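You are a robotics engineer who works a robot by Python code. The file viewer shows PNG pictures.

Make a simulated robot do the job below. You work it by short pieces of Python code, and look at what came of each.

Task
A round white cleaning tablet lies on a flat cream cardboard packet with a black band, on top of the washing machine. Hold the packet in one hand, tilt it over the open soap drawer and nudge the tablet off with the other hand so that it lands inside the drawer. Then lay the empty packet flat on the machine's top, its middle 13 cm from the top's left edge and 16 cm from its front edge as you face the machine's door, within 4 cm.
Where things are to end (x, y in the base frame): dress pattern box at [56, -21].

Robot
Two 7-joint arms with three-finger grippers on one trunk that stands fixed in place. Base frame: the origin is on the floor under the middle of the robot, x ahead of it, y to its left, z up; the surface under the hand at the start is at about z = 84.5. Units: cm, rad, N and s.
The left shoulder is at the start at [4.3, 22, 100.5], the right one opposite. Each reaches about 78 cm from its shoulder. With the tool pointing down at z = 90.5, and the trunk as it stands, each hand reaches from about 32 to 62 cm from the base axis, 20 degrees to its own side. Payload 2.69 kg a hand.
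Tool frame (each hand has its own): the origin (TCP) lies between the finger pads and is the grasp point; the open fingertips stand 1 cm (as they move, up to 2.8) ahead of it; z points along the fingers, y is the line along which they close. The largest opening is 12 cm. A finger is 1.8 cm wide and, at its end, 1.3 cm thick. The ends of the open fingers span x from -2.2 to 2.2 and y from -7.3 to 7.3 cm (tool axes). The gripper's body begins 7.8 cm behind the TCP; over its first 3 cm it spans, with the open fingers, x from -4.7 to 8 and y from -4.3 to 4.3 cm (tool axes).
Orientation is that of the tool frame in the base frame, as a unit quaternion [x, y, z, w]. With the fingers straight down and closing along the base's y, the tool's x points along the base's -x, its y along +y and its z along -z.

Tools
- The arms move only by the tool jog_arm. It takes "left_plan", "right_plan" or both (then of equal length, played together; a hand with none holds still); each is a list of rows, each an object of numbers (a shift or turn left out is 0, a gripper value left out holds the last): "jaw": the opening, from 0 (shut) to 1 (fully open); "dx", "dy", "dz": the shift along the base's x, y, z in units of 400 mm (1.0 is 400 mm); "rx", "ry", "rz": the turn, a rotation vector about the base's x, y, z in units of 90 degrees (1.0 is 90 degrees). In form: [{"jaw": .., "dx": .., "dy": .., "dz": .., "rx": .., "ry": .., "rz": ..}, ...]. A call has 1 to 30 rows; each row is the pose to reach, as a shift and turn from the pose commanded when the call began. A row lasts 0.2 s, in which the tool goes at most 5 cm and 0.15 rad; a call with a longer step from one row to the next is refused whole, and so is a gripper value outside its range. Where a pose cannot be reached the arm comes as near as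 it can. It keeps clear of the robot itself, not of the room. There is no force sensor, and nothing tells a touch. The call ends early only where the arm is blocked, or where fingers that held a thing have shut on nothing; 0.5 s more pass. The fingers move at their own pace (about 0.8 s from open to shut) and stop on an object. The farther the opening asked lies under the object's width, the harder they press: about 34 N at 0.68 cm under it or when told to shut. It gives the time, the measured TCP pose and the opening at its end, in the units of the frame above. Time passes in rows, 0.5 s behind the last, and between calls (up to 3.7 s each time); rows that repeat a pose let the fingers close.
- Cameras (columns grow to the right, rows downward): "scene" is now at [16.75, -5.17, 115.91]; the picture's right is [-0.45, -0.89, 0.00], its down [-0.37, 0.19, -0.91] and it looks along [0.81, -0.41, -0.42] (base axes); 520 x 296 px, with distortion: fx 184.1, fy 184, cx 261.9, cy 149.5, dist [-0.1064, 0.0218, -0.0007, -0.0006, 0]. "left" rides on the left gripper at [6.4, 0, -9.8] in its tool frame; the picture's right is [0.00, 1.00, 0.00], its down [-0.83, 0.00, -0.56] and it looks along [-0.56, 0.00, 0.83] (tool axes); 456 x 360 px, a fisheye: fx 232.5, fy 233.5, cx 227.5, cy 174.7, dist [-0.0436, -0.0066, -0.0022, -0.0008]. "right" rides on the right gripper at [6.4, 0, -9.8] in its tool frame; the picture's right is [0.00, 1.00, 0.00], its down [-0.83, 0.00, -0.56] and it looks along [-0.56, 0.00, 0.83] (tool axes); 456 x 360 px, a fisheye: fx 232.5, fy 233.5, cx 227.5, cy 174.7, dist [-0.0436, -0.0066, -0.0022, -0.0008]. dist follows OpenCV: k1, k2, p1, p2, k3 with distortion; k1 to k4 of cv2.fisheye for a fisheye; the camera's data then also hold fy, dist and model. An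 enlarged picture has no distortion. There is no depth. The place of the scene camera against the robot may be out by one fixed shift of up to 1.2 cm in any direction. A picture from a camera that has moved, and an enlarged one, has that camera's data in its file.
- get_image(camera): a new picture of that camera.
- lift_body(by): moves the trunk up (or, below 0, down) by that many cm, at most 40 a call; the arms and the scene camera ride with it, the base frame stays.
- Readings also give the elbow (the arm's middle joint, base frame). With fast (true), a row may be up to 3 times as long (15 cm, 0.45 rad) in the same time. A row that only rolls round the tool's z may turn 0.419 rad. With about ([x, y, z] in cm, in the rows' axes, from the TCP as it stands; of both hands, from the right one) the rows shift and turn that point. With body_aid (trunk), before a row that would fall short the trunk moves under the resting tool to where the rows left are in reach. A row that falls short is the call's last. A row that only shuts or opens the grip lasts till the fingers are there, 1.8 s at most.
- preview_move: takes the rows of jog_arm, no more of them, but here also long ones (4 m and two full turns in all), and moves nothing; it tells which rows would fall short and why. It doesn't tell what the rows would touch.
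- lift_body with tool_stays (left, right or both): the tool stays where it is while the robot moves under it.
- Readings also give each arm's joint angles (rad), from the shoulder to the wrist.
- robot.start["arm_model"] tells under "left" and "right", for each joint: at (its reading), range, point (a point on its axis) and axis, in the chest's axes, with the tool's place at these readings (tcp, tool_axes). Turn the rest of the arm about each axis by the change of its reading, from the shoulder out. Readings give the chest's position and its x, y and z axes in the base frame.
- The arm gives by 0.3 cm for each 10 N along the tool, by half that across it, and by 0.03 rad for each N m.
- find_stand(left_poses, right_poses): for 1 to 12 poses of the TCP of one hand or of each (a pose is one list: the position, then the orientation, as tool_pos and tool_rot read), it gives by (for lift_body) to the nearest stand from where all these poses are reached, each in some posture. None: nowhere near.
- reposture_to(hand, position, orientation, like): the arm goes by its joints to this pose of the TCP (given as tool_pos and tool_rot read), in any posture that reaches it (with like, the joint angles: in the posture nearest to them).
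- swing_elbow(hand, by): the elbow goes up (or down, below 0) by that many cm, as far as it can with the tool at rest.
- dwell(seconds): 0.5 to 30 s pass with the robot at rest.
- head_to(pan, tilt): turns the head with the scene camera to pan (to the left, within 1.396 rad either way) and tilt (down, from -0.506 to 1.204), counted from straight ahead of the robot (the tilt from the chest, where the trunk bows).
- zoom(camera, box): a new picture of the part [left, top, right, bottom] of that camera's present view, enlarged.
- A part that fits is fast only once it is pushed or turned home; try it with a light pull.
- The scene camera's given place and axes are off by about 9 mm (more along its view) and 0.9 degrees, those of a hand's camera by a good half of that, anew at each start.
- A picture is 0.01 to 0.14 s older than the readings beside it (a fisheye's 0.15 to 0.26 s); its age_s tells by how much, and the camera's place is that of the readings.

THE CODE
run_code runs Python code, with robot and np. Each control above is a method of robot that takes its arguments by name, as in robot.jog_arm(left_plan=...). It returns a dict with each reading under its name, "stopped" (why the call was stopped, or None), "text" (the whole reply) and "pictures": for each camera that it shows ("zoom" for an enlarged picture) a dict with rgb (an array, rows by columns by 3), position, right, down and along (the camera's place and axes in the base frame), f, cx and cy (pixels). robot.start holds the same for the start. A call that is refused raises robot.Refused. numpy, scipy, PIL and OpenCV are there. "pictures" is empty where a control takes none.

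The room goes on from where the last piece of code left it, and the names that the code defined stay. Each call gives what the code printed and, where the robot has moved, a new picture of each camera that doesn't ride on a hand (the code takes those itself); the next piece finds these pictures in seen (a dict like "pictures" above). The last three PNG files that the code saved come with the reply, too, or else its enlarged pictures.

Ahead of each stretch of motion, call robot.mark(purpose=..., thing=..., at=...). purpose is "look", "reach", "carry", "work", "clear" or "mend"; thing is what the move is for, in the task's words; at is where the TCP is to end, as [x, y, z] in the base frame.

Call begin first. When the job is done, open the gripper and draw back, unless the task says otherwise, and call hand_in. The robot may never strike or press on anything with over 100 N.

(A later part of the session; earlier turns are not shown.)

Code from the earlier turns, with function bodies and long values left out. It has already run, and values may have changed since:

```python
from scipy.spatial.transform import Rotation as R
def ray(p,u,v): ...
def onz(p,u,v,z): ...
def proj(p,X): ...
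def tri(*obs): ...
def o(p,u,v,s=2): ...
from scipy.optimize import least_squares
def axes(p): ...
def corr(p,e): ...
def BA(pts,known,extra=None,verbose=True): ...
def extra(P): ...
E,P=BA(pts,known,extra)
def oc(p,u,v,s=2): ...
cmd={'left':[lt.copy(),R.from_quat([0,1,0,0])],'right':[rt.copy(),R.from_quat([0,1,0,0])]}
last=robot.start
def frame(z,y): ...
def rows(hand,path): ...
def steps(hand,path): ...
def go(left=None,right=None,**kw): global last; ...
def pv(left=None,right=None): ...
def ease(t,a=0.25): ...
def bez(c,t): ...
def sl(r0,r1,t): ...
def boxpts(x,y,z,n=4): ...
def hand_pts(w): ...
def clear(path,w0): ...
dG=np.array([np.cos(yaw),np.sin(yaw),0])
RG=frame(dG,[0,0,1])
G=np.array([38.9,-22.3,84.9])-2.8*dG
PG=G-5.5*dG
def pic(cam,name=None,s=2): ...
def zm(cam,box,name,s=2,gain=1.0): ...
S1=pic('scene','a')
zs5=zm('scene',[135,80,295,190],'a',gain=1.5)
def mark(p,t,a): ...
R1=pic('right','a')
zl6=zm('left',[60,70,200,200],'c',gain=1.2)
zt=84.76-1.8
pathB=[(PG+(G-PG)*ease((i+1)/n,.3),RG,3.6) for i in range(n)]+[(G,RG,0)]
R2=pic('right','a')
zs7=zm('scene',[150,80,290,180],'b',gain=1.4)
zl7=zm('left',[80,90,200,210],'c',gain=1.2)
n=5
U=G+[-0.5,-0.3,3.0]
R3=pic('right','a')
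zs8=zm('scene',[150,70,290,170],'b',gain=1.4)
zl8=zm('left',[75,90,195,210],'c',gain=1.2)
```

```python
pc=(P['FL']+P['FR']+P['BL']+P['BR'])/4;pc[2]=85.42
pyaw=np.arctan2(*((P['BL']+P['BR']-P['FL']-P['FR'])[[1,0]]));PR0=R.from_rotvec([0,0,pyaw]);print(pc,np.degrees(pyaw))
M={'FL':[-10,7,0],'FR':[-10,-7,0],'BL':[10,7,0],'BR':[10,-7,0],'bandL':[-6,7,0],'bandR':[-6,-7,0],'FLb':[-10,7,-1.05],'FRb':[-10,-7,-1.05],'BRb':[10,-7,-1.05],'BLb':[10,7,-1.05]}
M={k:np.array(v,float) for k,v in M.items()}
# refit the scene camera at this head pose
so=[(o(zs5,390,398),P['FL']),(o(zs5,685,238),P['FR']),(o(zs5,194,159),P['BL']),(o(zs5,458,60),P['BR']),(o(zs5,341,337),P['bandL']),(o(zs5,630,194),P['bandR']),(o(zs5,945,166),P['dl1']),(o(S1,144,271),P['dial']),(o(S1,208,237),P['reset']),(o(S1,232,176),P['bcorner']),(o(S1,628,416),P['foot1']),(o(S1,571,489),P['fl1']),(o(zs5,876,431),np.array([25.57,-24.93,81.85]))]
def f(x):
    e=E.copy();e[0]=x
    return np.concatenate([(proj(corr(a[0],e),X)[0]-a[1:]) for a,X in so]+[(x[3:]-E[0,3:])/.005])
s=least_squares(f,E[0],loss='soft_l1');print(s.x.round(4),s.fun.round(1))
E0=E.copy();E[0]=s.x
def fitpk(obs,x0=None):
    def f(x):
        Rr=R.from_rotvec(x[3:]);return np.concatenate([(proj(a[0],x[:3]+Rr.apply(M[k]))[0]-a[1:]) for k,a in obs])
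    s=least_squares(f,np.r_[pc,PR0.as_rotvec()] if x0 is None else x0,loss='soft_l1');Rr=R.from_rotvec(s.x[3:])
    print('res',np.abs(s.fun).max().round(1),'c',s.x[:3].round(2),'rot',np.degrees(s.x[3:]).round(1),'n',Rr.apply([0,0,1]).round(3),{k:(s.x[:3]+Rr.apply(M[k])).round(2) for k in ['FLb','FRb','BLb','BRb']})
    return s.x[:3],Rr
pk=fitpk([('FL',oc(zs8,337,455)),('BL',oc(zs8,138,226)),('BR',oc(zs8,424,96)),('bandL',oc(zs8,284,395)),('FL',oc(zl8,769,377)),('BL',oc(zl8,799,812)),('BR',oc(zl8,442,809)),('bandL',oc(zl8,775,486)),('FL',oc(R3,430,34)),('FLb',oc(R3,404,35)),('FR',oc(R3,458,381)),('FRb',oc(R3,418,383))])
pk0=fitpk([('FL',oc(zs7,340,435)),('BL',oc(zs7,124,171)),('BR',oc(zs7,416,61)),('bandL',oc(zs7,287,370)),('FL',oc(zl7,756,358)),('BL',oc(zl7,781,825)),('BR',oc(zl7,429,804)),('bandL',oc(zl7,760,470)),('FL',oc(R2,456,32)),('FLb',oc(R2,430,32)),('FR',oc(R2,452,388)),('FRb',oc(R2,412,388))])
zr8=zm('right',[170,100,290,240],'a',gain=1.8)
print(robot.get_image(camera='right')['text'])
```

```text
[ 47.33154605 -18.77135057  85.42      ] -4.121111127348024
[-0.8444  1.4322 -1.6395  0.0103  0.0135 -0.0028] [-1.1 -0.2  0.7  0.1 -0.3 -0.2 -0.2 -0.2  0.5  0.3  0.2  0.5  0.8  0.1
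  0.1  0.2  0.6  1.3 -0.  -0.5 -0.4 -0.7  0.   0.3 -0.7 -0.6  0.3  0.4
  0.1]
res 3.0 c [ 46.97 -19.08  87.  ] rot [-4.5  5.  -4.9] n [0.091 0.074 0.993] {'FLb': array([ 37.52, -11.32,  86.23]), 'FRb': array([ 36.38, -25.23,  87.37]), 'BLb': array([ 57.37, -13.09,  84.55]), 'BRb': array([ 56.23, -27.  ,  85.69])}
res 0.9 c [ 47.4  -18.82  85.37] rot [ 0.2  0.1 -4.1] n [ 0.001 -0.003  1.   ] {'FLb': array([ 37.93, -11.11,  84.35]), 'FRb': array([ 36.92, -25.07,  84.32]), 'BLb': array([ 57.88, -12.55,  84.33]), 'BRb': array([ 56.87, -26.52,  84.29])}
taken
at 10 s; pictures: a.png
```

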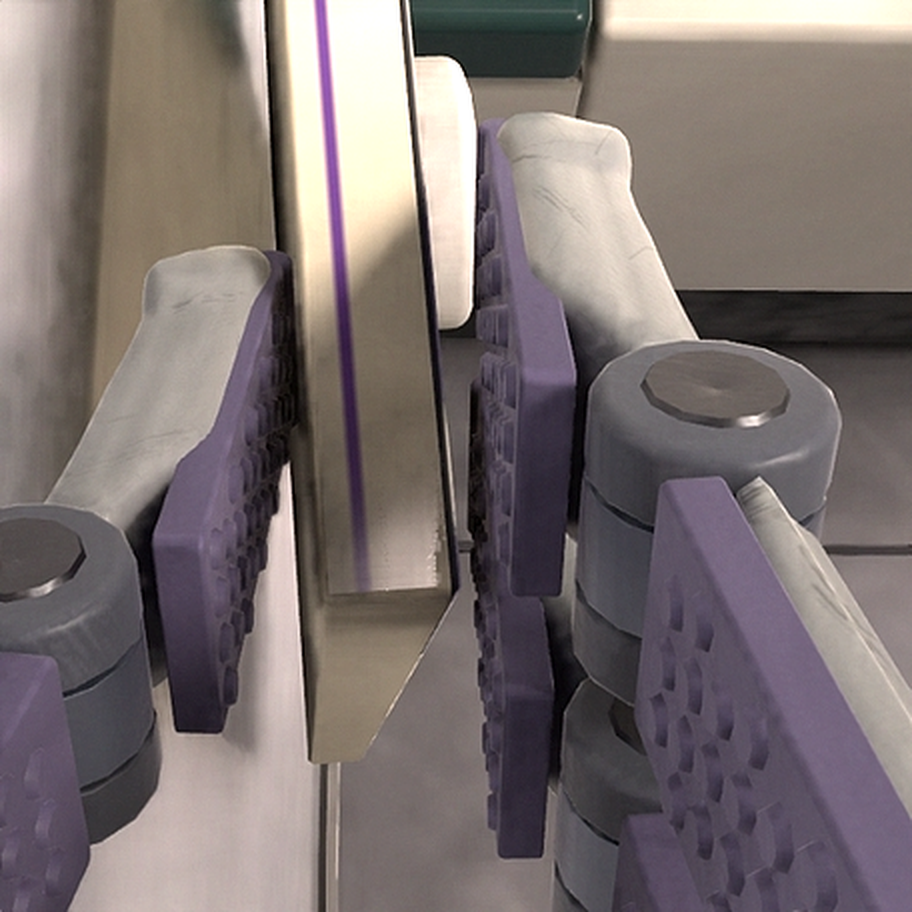

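```python
mark('mend','cardboard packet',U)
r=go(right=[(U,RG,0)])
R4=pic('right','a')
zs9=zm('scene',[150,70,290,170],'b',gain=1.4)
zl9=zm('left',[75,90,195,210],'c',gain=1.2)
```

```text
right err [-0.06  0.11 -0.13] [-0.     0.003 -0.   ]
None
time_s: 10.1
left_tool_pos: [28.17, -0.62, 115.16]
left_tool_rot: [0.0, 1.0, 0.0, 0.0]
left_width: 12.01
left_joint angles: [2.962, 0.103, 1.569, 1.213, -0.625, -1.951, 1.307]
left_elbow: [20.29, 22.04, 125.13]
right_tool_pos: [36.29, -24.4, 87.94]
right_tool_rot: [0.283, 0.649, 0.648, 0.281]
right_width: 1.17
right_joint angles: [2.744, 0.6, -0.572, 2.365, 1.578, -1.62, -1.742]
right_elbow: [22.55, -39.76, 114.7]
right joints allow a turn about the tool's z of: [4.712, -1.222]
trunk travel left (down, up): [-37.3, 6.5]
chest position: [2.54, 0.03, 101.14]
chest axes: [[0.9235, 0.0, -0.3837], [0.0, 1.0, 0.0], [0.3837, 0.0, 0.9235]]
head pan, tilt: [-0.799, 0.848]
at 10 s; pictures: scene, a.png, b.png, c.png
```

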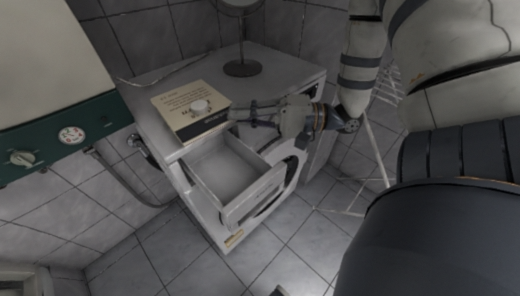

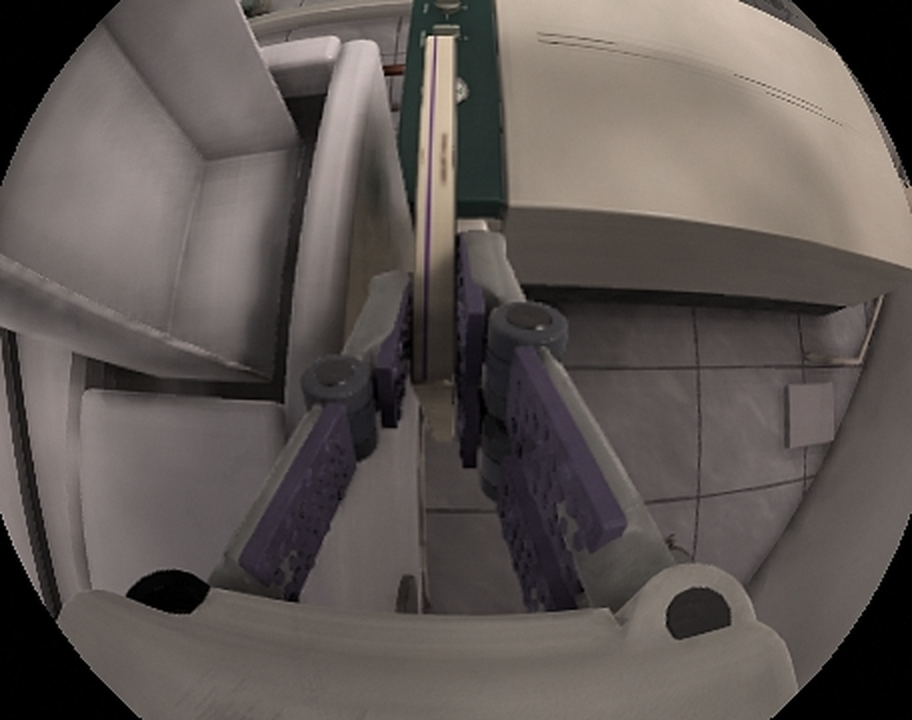

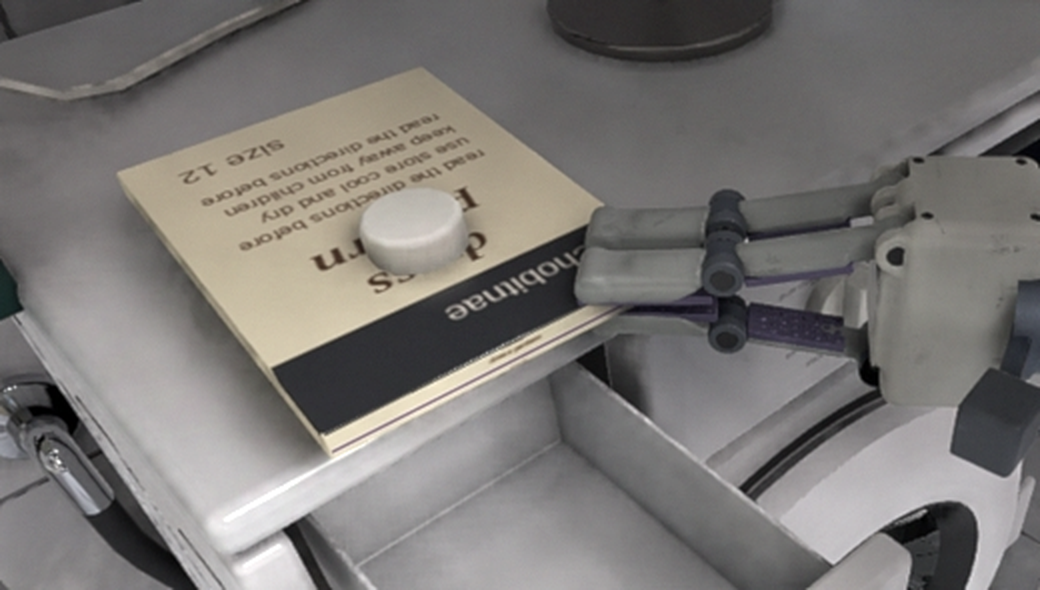

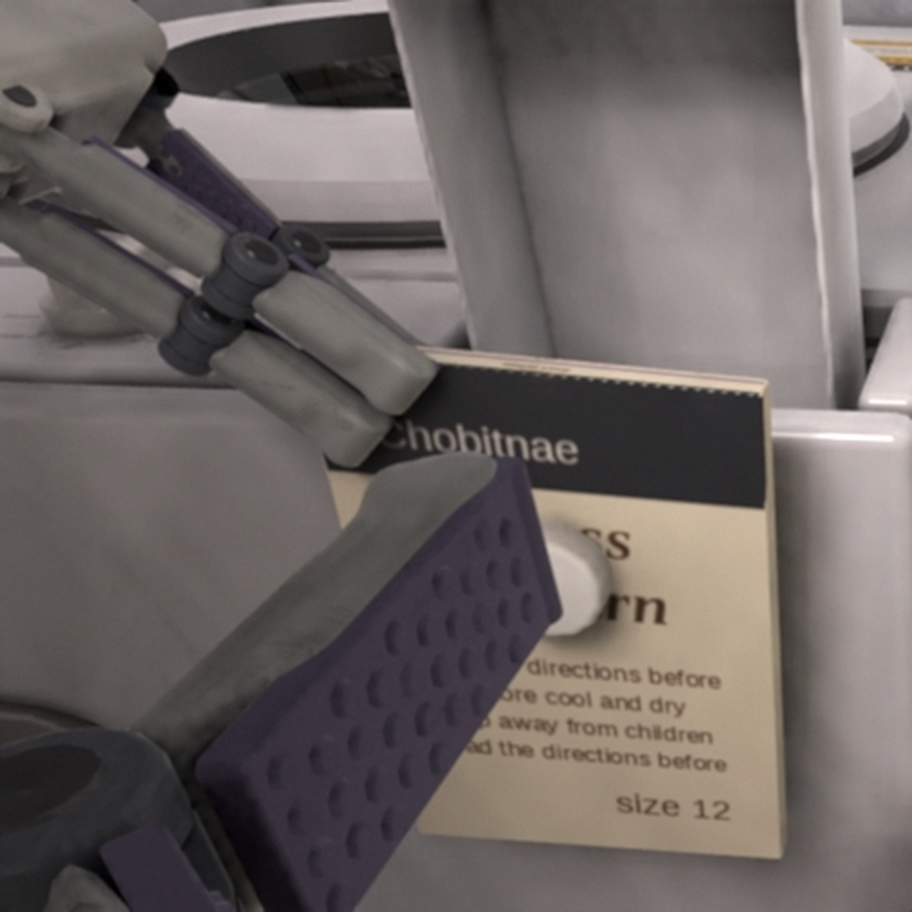

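```python
pk=fitpk([('FL',oc(zs9,322,434)),('BL',oc(zs9,117,173)),('BR',oc(zs9,420,68)),('bandL',oc(zs9,272,369)),('FL',oc(zl9,762,396)),('BL',oc(zl9,782,858)),('BR',oc(zl9,420,833)),('bandL',oc(zl9,765,509)),('FL',oc(R4,454,37)),('FLb',oc(R4,427,37)),('FR',oc(R4,452,381)),('FRb',oc(R4,414,382))])
def onplane(a,c,n):
    oo,d=ray(*a);return oo+d*((c-oo)@n)/(d@n)
def tabl(a,pk,h=1.45):
    n=pk[1].apply([0,0,1]);X=onplane(a,pk[0]+h*n,n);return pk[1].inv().apply(X-pk[0])
print('tablet',tabl(oc(zs9,413,222),pk),'before',tabl(oc(zs7,414,225),pk0),'dia',np.linalg.norm(tabl(oc(zs9,360,230),pk)-tabl(oc(zs9,466,214),pk)))
TL=tabl(oc(zs9,413,222),pk);TL[2]=0
def meas(h): return np.array(last[h+'_tool_pos']),R.from_quat(last[h+'_tool_rot'])
hp,hr=meas('right');inh=(hr.inv().apply(pk[0]-hp),hr.inv()*pk[1])
def pkat(p,r): return p+r.apply(inh[0]),r*inh[1]
print('finger tip corners in packet frame',inh[1].inv().apply(np.array([[2.2,1,2.8],[-2.2,1,2.8]])-inh[0]))
AM=robot.start['arm_model']
def fk(h,q):
    m=AM[h];Rr=np.eye(3);t=np.zeros(3);ps=[]
    for i in range(7):
        a=np.array(m['axis'][i]);p=np.array(m['point'][i]);ps.append(Rr@p+t)
        Ri=R.from_rotvec(a*(q[i]-m['at'][i])).as_matrix();t=Rr@(p-Ri@p)+t;Rr=Rr@Ri
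    C=np.array(last['chest axes']).T;c=np.array(last['chest position'])
    return C@(Rr@np.array(m['tcp'])+t)+c,R.from_matrix(C@Rr@np.array(m['tool_axes']).T),[C@p+c for p in ps]
def ik(h,p,r,q0):
    lo,hi=np.array(AM[h]['range']).T
    def f(q):
        a,b,_=fk(h,q);return np.r_[a-p,(b*r.inv()).as_rotvec()*30,(q-q0)*.3]
    s=least_squares(f,np.clip(q0,lo+1e-3,hi-1e-3),bounds=(lo,hi));return s.x,np.linalg.norm(s.fun[:6])
print(fk('right',last['right_joint angles'])[0])
def pour(tilt,yawd,edge):
    Rp=R.from_rotvec([0,0,np.radians(yawd)])*R.from_rotvec([-np.radians(tilt),0,0])
    c=np.array(edge)-Rp.apply([TL[0],7,0]);r=Rp*inh[1].inv();return c-r.apply(inh[0]),r
for yw in (-4,0,10,20):
    p,r=pour(16,yw,[33,-20,87]);q,e=ik('right',p,r,np.array(last['right_joint angles']));ps=fk('right',q)[2]
    print(yw,p.round(1),q.round(2),round(e,2),'elbow',ps[3].round(0),'wrist',ps[5].round(0),clear([(p,r,1.2)],1.2)['rack'])
    pv(right=[(p,r,0)])
```

```text
res 1.4 c [ 47.11 -19.25  88.17] rot [-0.7  0.9 -5.7] n [0.017 0.012 1.   ] {'FLb': array([ 37.83, -11.31,  87.19]), 'FRb': array([ 36.45, -25.24,  87.37]), 'BLb': array([ 57.73, -13.29,  86.87]), 'BRb': array([ 56.35, -27.22,  87.06])}
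tablet [-3.5749755   0.07632621  1.45      ] before [-3.41863227  0.19306738  1.45      ] dia 3.7813314889537724
finger tip corners in packet frame [[-10.06458038  -2.64732236   0.57190757]
 [ -6.75985898  -5.55228199   0.57700819]]
[ 36.33100271 -24.24280324  87.93348141]
-4 [ 25.4 -32.3  90.2] [ 2.87  0.55 -1.23  2.36  1.14 -1.82 -1.9 ] 0.0 elbow [ 20. -39. 118.] wrist [ 10. -47.  94.] (6.2, 0)
every row is in reach
0 [ 26.3 -32.8  90.2] [ 2.87  0.54 -1.18  2.29  1.13 -1.82 -1.84] 0.0 elbow [ 20. -39. 118.] wrist [ 12. -49.  94.] (4.7, 0)
every row is in reach
10 [ 28.7 -33.8  90.2] [ 2.84  0.53 -1.06  2.08  1.09 -1.84 -1.7 ] 0.0 elbow [ 21. -39. 118.] wrist [ 17. -52.  94.] (1.6, 0)
every row is in reach
20 [ 31.1 -34.3  90.2] [ 2.77  0.54 -0.93  1.87  1.05 -1.88 -1.59] 0.0 elbow [ 22. -39. 116.] wrist [ 23. -54.  94.] (0.0, 0)
every row is in reach
at 10 s; pictures: scene
```

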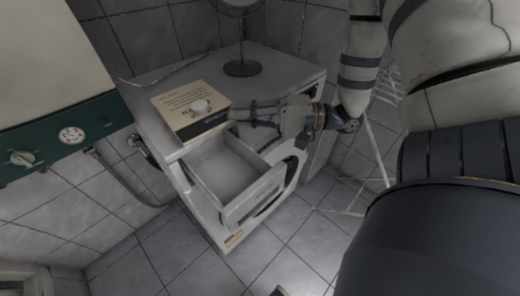

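```python
EDGE=np.array([33.0,-20.3,86.7]);YW=-4
# use the commanded pose as the reference for the packet in the hand
inh=(cmd['right'][1].inv().apply(pk[0]-cmd['right'][0]),cmd['right'][1].inv()*pk[1])
p14,r14=pour(14,YW,EDGE);pk14=pkat(p14,r14)
RL=R.from_rotvec([0,0,np.radians(YW)])*R.from_rotvec([-np.radians(28),0,0])*R.from_quat([0,1,0,0])
TIP=2.7
def lpose(pkp,y,h,x=None): return pkp[0]+pkp[1].apply([TL[0]+.3 if x is None else x,y,h])-RL.apply([0,0,TIP])
HOV=lpose(pk14,-3.8,3.5);print(HOV)
N=18;pr,rr=cmd['right'];pl,rl=cmd['left']
pathR=[];pathL=[]
for i in range(N):
    t=(i+1)/N
    pathR.append((bez([pr,pr+(p14-pr)*[.5,.5,.4],p14],ease((i+1)/15,.35)),sl(rr,r14,ease((i+1-7)/11,.35)),0))
    pathL.append((bez([pl,pl+[5,-10,-4],HOV+[0,2,6],HOV],ease(t,.3)),sl(rl,RL,ease(t,.3)),max(0,12-12*(i+1)/8)))
print(steps('right',pathR),steps('left',pathL));print(clear(pathR,1.2));print(clear(pathL,12))
print([round(min((pkat(p,r)[0]+pkat(p,r)[1].apply(M[k]))[2] for k in ['FLb','BLb','BRb']),1) for p,r,w in pathR])
pv(left=pathL,right=pathR)
p23,r23=pour(23,YW,EDGE);pk23=pkat(p23,r23)
pv(left=pathL+[(lpose(pk14,-4,.4),RL,0),(lpose(pk23,5,.4),RL,0)],right=pathR+[(p14,r14,0),(p23,r23,0)])
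q=np.array(last['left_joint angles'])
for p,r,w in pathL[3::3]+[(lpose(pk14,-4,.4),RL,0),(lpose(pk23,5,.4),RL,0)]:
    q,e=ik('left',p,r,q);ps=fk('left',q)[2];print(q.round(2),round(e,2),ps[3].round(0),ps[5].round(0))
```

```text
[ 32.71576371 -28.66544447  95.09275002]
(np.float64(1.41), 0.033) (np.float64(3.29), 0.039)
{'machine': (2.7, 0), 'panel': (3.7, 1), 'drawer': (4.9, 0), 'knob': (4.0, 0), 'boiler': (24.0, 0), 'mirror': (16.9, 0), 'rack': (5.7, 17), 'packet': (1.4, 0)}
{'machine': (9.4, 17), 'panel': (11.8, 17), 'drawer': (13.0, 17), 'knob': (12.6, 17), 'boiler': (19.8, 8), 'mirror': (16.1, 16), 'rack': (29.6, 17), 'packet': (7.9, 17)}
[np.float64(86.9), np.float64(86.9), np.float64(87.0), np.float64(87.1), np.float64(87.2), np.float64(87.3), np.float64(87.5), np.float64(87.6), np.float64(87.6), np.float64(87.5), np.float64(87.3), np.float64(87.1), np.float64(86.8), np.float64(86.4), np.float64(86.1), np.float64(85.9), np.float64(85.7), np.float64(85.7)]
left hand would fall short: row 13, 14, 15, 16, 17, 18 (row 13: the arm would meet the robot's body; short by 1.7 cm and 0.035 rad; no clear posture reaches the last pose from here; it does with the tool turned by [-0.262, 0.017, 0.0] rad about the base axes; with body_aid the robot looks for a place from which the rows are in reach)
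left hand would fall short: row 13, 14, 15, 16, 17, 18, 19 (row 13: the arm would meet the robot's body; short by 1.7 cm and 0.035 rad; another posture of the arm reaches the last pose; with body_aid the robot looks for a place from which the rows are in reach)
[ 2.92  0.02  1.56  1.15 -0.65 -1.87  1.29] 0.0 [ 21.  20. 124.] [ 30.  -3. 136.]
[ 2.82 -0.13  1.55  1.05 -0.69 -1.68  1.28] 0.0 [ 23.  15. 122.] [ 32.  -9. 131.]
[ 2.71 -0.3   1.52  0.97 -0.74 -1.48  1.28] 0.0 [ 24.  11. 119.] [ 33. -14. 125.]
[ 2.55 -0.4   1.55  0.95 -0.89 -1.29  1.31] 0.15 [ 26.   8. 115.] [ 33. -18. 119.]
[ 2.44 -0.4   1.57  1.02 -1.   -1.17  1.35] 0.27 [ 27.   8. 112.] [ 33. -18. 115.]
[ 2.33 -0.4   1.57  1.08 -1.13 -1.1   1.4 ] 0.7 [ 28.   8. 110.] [ 33. -18. 111.]
[ 2.32 -0.09  1.52  1.5  -1.17 -1.03  1.49] 0.0 [ 31.  16. 110.] [ 34. -10. 110.]
at 10 s; pictures: scene
```

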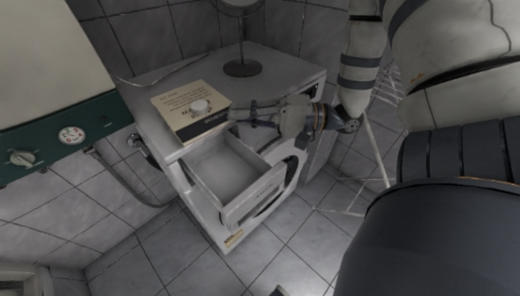

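```python
def plan(lean,ey,hh=3.0):
    global EDGE,p14,r14,pk14,RL,HOV,pathR,pathL,p23,r23,pk23
    EDGE=np.array([33.0,ey,86.7])
    p14,r14=pour(14,YW,EDGE);pk14=pkat(p14,r14)
    RL=R.from_rotvec([0,0,np.radians(YW)])*R.from_rotvec([-np.radians(lean),0,0])*R.from_quat([0,1,0,0])
    HOV=lpose(pk14,-3.6,hh)
    pathR=[];pathL=[]
    for i in range(N):
        t=(i+1)/N
        pathR.append((bez([pr,pr+(p14-pr)*[.5,.5,.4],p14],ease((i+1)/15,.35)),sl(rr,r14,ease((i+1-7)/11,.35)),0))
        pathL.append((bez([pl,pl+[5,-8,-6],HOV+[0,4,4],HOV],ease(t,.3)),sl(rl,RL,ease((i+1)/15,.3)),max(0,12-12*(i+1)/8)))
    p23,r23=pour(23,YW,EDGE);pk23=pkat(p23,r23)
    print(lean,ey,HOV.round(1),steps('left',pathL))
    pv(left=pathL+[(lpose(pk14,-4.1,1.0),RL,0),(lpose(pk23,5,.8),RL,0)],right=pathR+[(p14,r14,0),(p23,r23,0)])
for a in [(36,-19.3),(40,-19.3),(44,-19.3),(48,-19.3)]: plan(*a)
```

```text
36 -19.3 [ 32.7 -27.3  94.4] (np.float64(3.17), 0.06)
every row is in reach
40 -19.3 [ 32.8 -27.1  94.2] (np.float64(3.17), 0.067)
every row is in reach
44 -19.3 [ 32.8 -27.   94.1] (np.float64(3.17), 0.073)
every row is in reach
48 -19.3 [ 32.8 -26.9  94. ] (np.float64(3.16), 0.08)
every row is in reach
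at 10 s; pictures: scene
```

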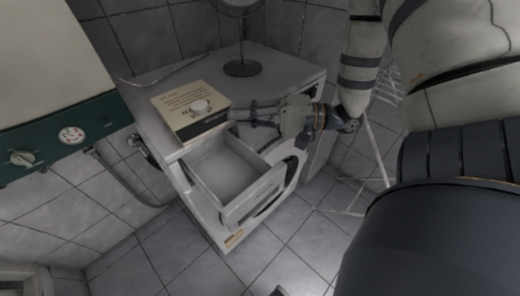

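```python
plan(40,-19.5)
mark('carry','cardboard packet with the tablet, over the soap drawer',p14)
r=go(left=pathL,right=pathR)
R5=pic('right','a')
zs10=zm('scene',[190,70,350,180],'b',gain=1.4)
L5=pic('left','c')
```

```text
40 -19.5 [ 32.8 -27.3  94.2] (np.float64(3.19), 0.067)
every row is in reach
left err [-0.05  0.03 -0.05] [-0.001 -0.002  0.   ]
right err [-0.06  0.05 -0.1 ] [-0.002  0.003 -0.005]
None
time_s: 14.2
left_tool_pos: [32.7, -27.3, 94.19]
left_tool_rot: [0.033, 0.939, -0.342, -0.011]
left_width: 0.0
left_joint angles: [2.395, -0.197, 1.477, 1.363, -1.012, -0.801, 1.403]
left_elbow: [29.83, 13.59, 112.07]
right_tool_pos: [25.45, -31.94, 89.48]
right_tool_rot: [0.241, 0.724, 0.571, 0.302]
right_width: 1.17
right_joint angles: [2.834, 0.585, -1.187, 2.365, 1.154, -1.822, -1.922]
right_elbow: [19.92, -40.42, 117.44]
left joints allow a turn about the tool's z of: [4.538, -2.443]
right joints allow a turn about the tool's z of: [4.887, -1.047]
trunk travel left (down, up): [-37.3, 6.5]
chest position: [2.5, 0.11, 101.23]
chest axes: [[0.9242, 0.0, -0.382], [0.0, 1.0, 0.0], [0.382, 0.0, 0.9242]]
head pan, tilt: [-0.799, 0.848]
at 14 s; pictures: scene, a.png, b.png, c.png
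```

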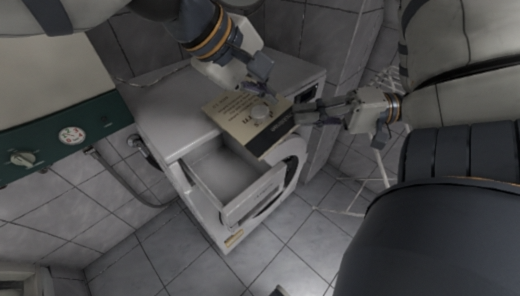

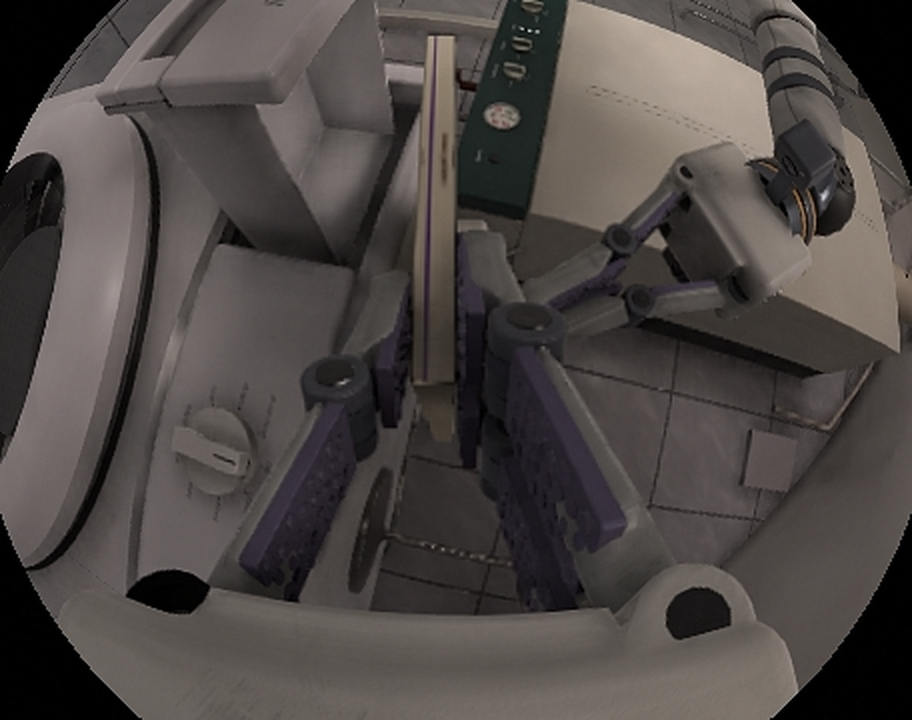

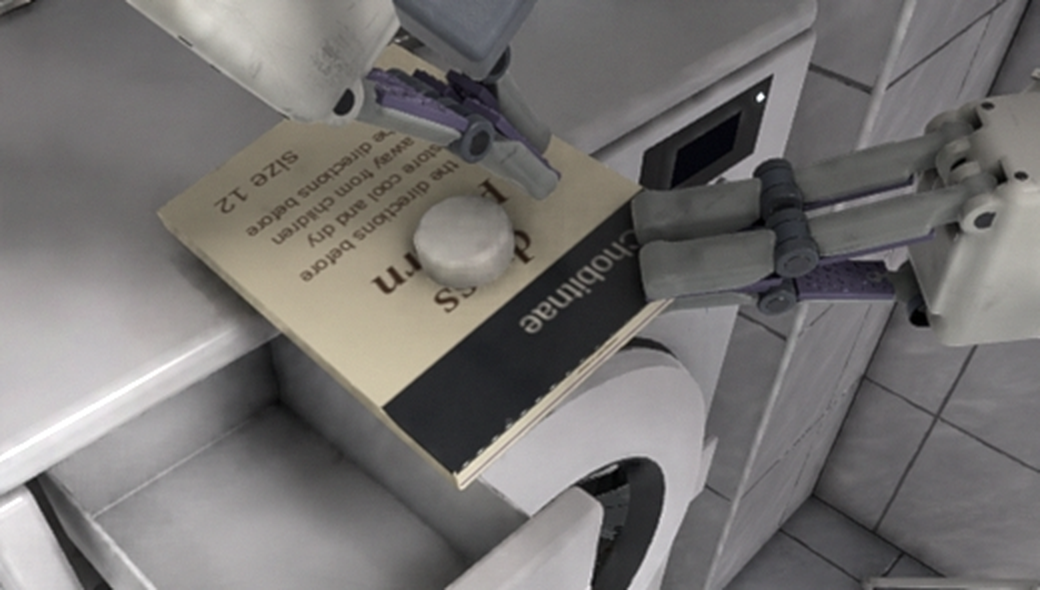

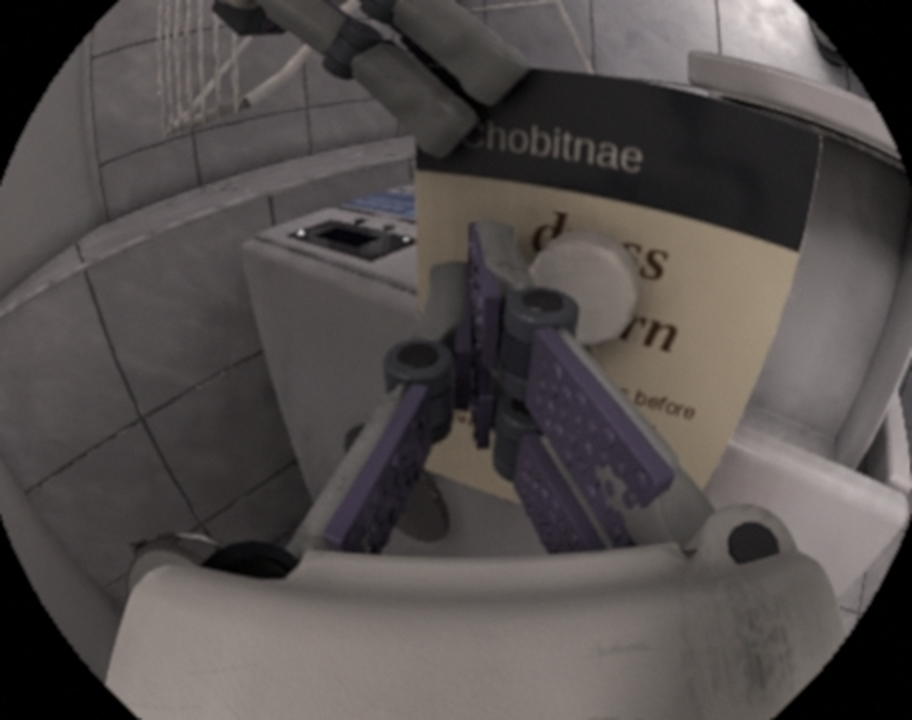

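```python
print('planned',pk14[0].round(2),np.degrees(pk14[1].as_rotvec()).round(1))
pkm=fitpk([('FL',oc(zs10,454,475)),('BL',oc(zs10,158,213)),('bandL',oc(zs10,383,407)),('bandR',oc(zs10,641,188)),('FL',oc(L5,820,136)),('bandL',oc(L5,798,251)),('bandR',oc(L5,417,169)),('FL',oc(R5,454,37)),('FLb',oc(R5,427,37)),('FR',oc(R5,452,381)),('FRb',oc(R5,414,382))])
print('tablet',tabl(oc(zs10,461,233),pkm),tabl(oc(L5,582,291),pkm))
X,e=tri(oc(zs10,560,178),oc(L5,474,225));print('tip corner',X,e,pkm[1].inv().apply(X-pkm[0]))
lp,lr=meas('left');Xm=lp+lr.apply([2.2,0,TIP]);print(Xm,pkm[1].inv().apply(Xm-pkm[0]),lr.inv().apply(X-lp))
print('edge point',pkm[0]+pkm[1].apply([TL[0],7,0]))
```

```text
planned [ 36.09 -26.52  88.39] [-14.    0.5  -4. ]
res 2.6 c [ 36.07 -26.61  88.42] rot [-13.7   0.7  -4.2] n [0.021 0.237 0.971] {'FLb': array([ 26.57, -19.35,  85.78]), 'FRb': array([ 25.59, -32.91,  89.1 ]), 'BLb': array([ 46.51, -20.81,  85.7 ]), 'BRb': array([ 45.53, -34.37,  89.02])}
tablet [-3.09651441  0.06200415  1.45      ] [-3.25643753  0.07885009  1.45      ]
tip corner [ 30.5  -28.46  92.23] [0.07, 0.07] [-5.43692636 -3.08764379  3.14399553]
[ 30.3885913  -28.87945524  92.11811415] [-5.51687344 -3.47524441  2.9336452 ] [2.11780113 0.25452541 2.34037074]
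edge point [ 32.99763871 -19.56753227  86.77125063]
at 14 s; pictures: none, as the robot has not moved
```

```python
nL=[];nR=[]
for y,h in [(-4.0,2.4),(-4.25,1.4),(-4.1,.85)]:
    nL.append((lpose(pk14,y,h),RL,0));nR.append((p14,r14,0))
n=13
for i in range(n):
    t=(i+1)/n;p,r=pour(14+8*ease((i+1)/10,.3),YW,EDGE);k=pkat(p,r)
    nR.append((p,r,0));nL.append((lpose(k,-4.1+9.7*ease(t,.15),.8),RL,0))
print(steps('left',nL),steps('right',nR))
t=pv(left=nL,right=nR)
if 'every row' in t['text']:
    mark('work','cleaning tablet',nL[-1][0])
    r=go(left=nL,right=nR)
    R6=pic('right','a')
    zs11=zm('scene',[160,80,320,210],'b',gain=1.4)
    L6=pic('left','c')
```

```text
(np.float64(1.03), 0.0) (np.float64(0.27), 0.02)
every row is in reach
left err [ 0.04  0.13 -0.08] [-0.001 -0.002  0.   ]
right err [ 0.01  0.01 -0.06] [-0.003 -0.002 -0.001]
None
time_s: 17.8
left_tool_pos: [33.39, -18.66, 89.95]
left_tool_rot: [0.033, 0.939, -0.342, -0.011]
left_width: 0.0
left_joint angles: [2.388, 0.086, 1.354, 1.735, -1.087, -0.646, 1.436]
left_elbow: [31.43, 21.81, 111.59]
right_tool_pos: [25.56, -31.46, 91.3]
right_tool_rot: [0.219, 0.764, 0.519, 0.315]
right_width: 1.17
right_joint angles: [2.89, 0.426, -1.278, 2.436, 1.159, -1.808, -1.943]
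right_elbow: [20.09, -36.54, 120.24]
left joints allow a turn about the tool's z of: [4.538, -2.967]
right joints allow a turn about the tool's z of: [4.887, -1.047]
trunk travel left (down, up): [-37.3, 6.5]
chest position: [2.38, -0.04, 101.17]
chest axes: [[0.923, 0.0, -0.3848], [0.0, 1.0, 0.0], [0.3848, 0.0, 0.923]]
head pan, tilt: [-0.799, 0.848]
at 18 s; pictures: scene, a.png, b.png, c.png
```

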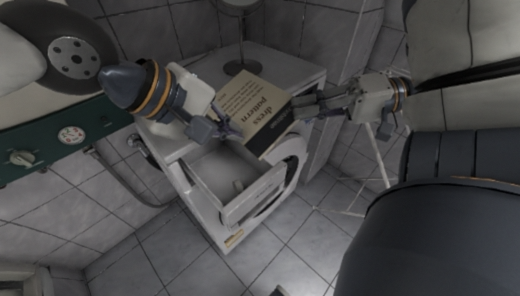

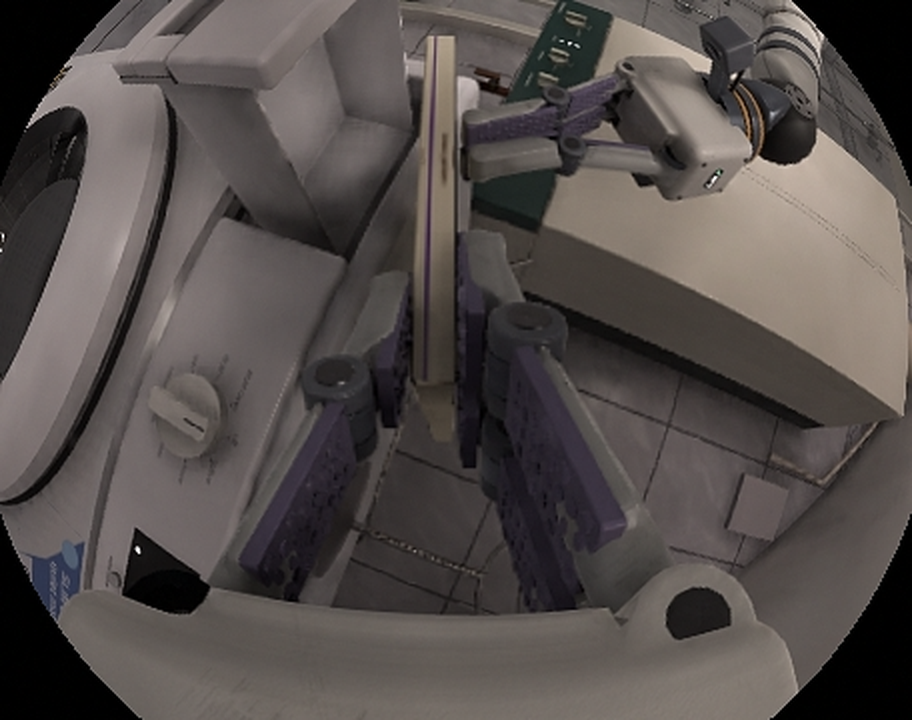

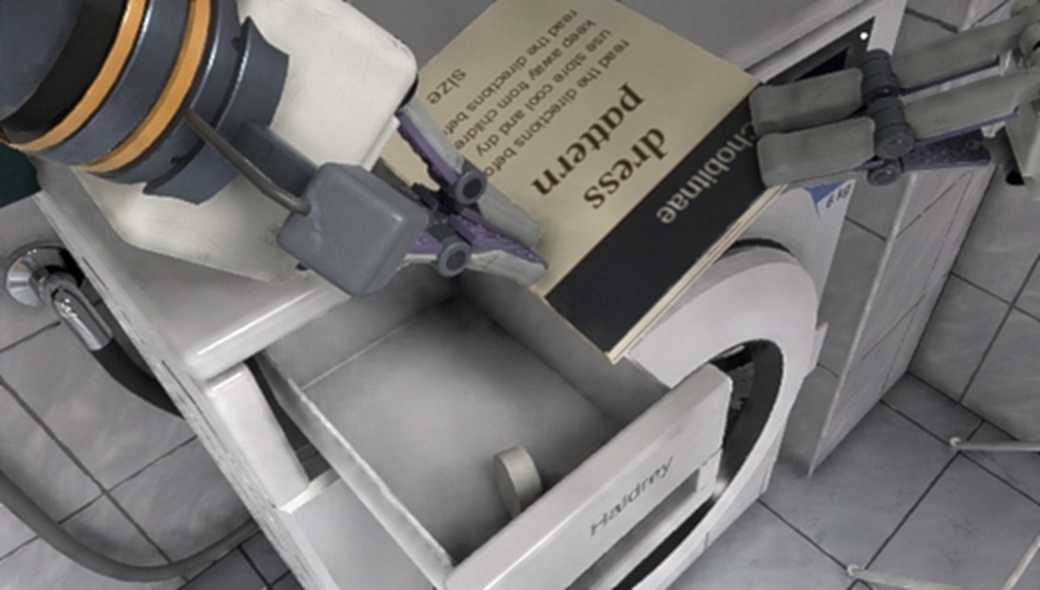

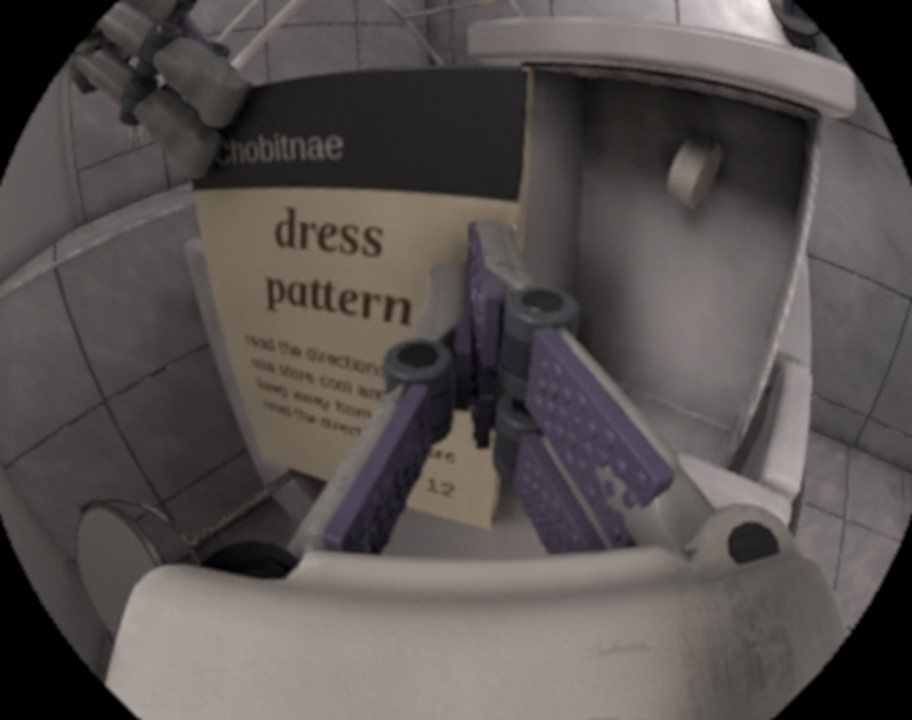

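```python
print('tablet',tri(oc(zs11,517,482),oc(L6,694,173)))
zr11=zm('right',[200,35,280,105],'a',gain=1.6)
Rp=R.from_rotvec([0,0,np.radians(-1.5)]);rD=Rp*inh[1].inv();cD=np.array([46.8,-21.0,85.42]);pD=cD-rD.apply(inh[0])
print(pD,'lower tip corner',pD+rD.apply([-.9,-1,2.8]))
N=13;pr,rr=cmd['right'];pl,rl=cmd['left']
WAIT=np.array([33.0,-16.5,93.5])
dR=[(bez([pr,pr+[3,1,-2.5],pD+[-1,-.4,2.5],pD],ease((i+1)/N,.35)),sl(rr,rD,ease((i+1)/9,.3)),0) for i in range(N)]
dL=[(pl+(WAIT-pl)*ease((i+1)/5,.3),RL,0) for i in range(N)]
print(steps('right',dR),clear(dR,1.2),clear([(pD,rD,2.8)],2.8))
print([round(float(min((pkat(p,r)[0]+pkat(p,r)[1].apply(M[k]))[2] for k in ['FLb','BLb','BRb'])),1) for p,r,w in dR])
print([pkat(p,r)[1].inv().apply(l[0]+RL.apply([0,0,TIP])-pkat(p,r)[0]).round(1).tolist() for (p,r,w),l in zip(dR,dL)])
pv(left=dL,right=dR)
```

```text
tablet (array([ 30.38, -16.32,  75.58]), [0.02, 0.02])
[ 36.46166973 -27.02582062  85.07406337] lower tip corner [ 39.04051339 -25.57105908  84.13425794]
(np.float64(1.87), 0.061) {'machine': (0.8, 12), 'panel': (2.5, 12), 'drawer': (3.8, 12), 'knob': (1.3, 12), 'boiler': (25.4, 12), 'mirror': (15.4, 12), 'rack': (7.3, 1), 'packet': (0.0, 9)} {'machine': (0.9, 0), 'panel': (2.5, 0), 'drawer': (2.4, 0), 'knob': (1.3, 0), 'boiler': (25.1, 0), 'mirror': (15.4, 0), 'rack': (11.1, 0), 'packet': (0.6, 0)}
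[85.8, 85.9, 86.1, 86.3, 86.4, 86.5, 86.6, 86.3, 85.8, 85.2, 84.8, 84.5, 84.4]
[[-3.4, 5.6, 1.1], [-3.9, 5.6, 2.0], [-4.6, 5.6, 2.8], [-5.7, 5.6, 3.5], [-7.2, 5.1, 3.7], [-8.7, 4.5, 3.6], [-10.2, 4.0, 3.7], [-11.5, 3.5, 4.0], [-12.7, 3.0, 4.6], [-13.4, 2.7, 5.2], [-13.8, 2.5, 5.6], [-13.9, 2.4, 5.9], [-14.0, 2.4, 6.0]]
every row is in reach
at 18 s; pictures: scene, a.png
```

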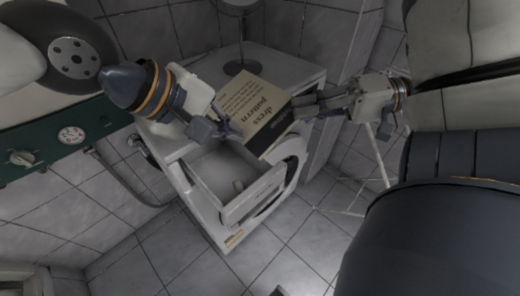

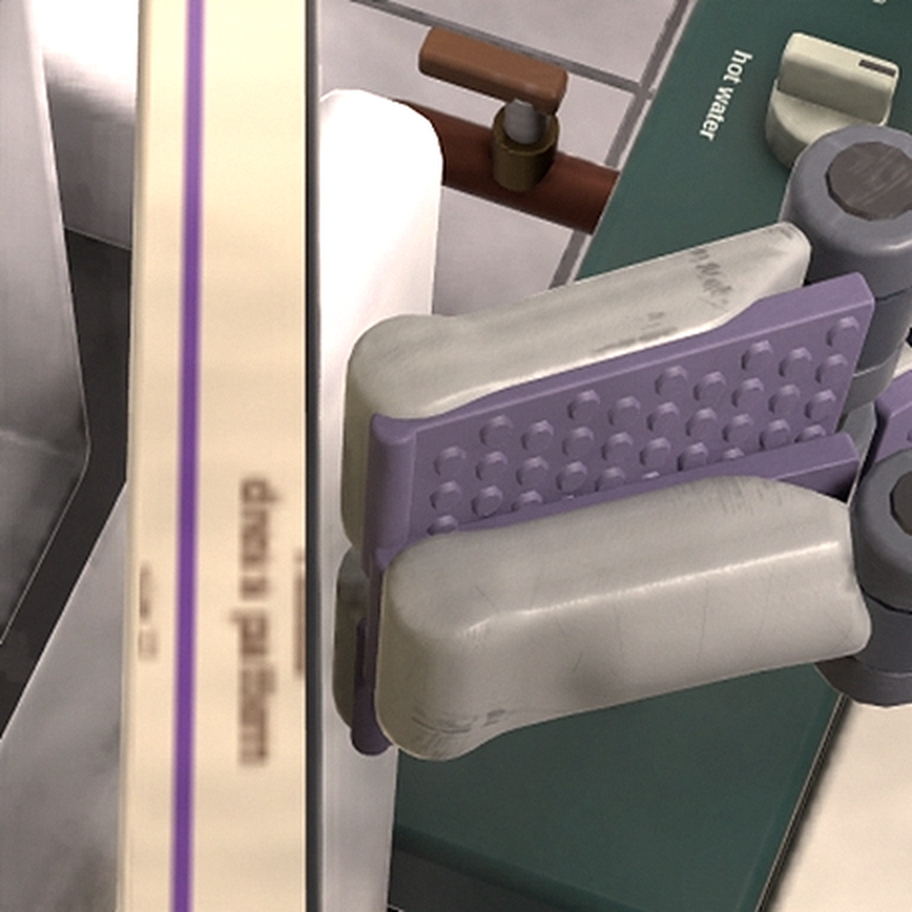

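```python
kn,e=tri(oc(R6,207,430),oc(zs5,866,196));print('knob grip top',kn,e)
kd=onplane(oc(R6,221,425),np.array([38.3,0,0]),np.array([1.,0,0]));print('disc top',kd)
if kn[2]<80.3 and kd[2]<80.8:
    mark('carry','empty packet',pD)
    r=go(left=dL,right=dR)
    R7=pic('right','a')
    zs12=zm('scene',[150,70,310,190],'b',gain=1.4)
    L7=pic('left','c')
```

```text
knob grip top [ 37.43 -38.69  79.6 ] [0.29, 0.29]
disc top [ 38.3        -38.06086934  79.61395244]
left err [ 0.14  0.   -0.04] [-0.001 -0.002  0.   ]
right err [0.02 0.17 0.06] [-0.003 -0.003 -0.003]
None
time_s: 20.7
left_tool_pos: [33.14, -16.5, 93.46]
left_tool_rot: [0.033, 0.939, -0.342, -0.011]
left_width: 0.0
left_joint angles: [2.428, 0.175, 1.424, 1.782, -1.04, -0.731, 1.422]
left_elbow: [30.49, 24.38, 112.97]
right_tool_pos: [36.48, -26.86, 85.13]
right_tool_rot: [0.254, 0.652, 0.663, 0.264]
right_width: 1.17
right_joint angles: [2.608, 0.677, -0.541, 2.164, 1.475, -1.672, -1.691]
right_elbow: [23.18, -41.27, 111.39]
left joints allow a turn about the tool's z of: [4.538, -2.618]
right joints allow a turn about the tool's z of: [4.712, -1.222]
trunk travel left (down, up): [-37.3, 6.5]
chest position: [2.37, -0.04, 101.2]
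chest axes: [[0.9233, 0.0, -0.3841], [0.0, 1.0, 0.0], [0.3841, 0.0, 0.9233]]
head pan, tilt: [-0.799, 0.848]
at 21 s; pictures: scene, a.png, b.png, c.png
```

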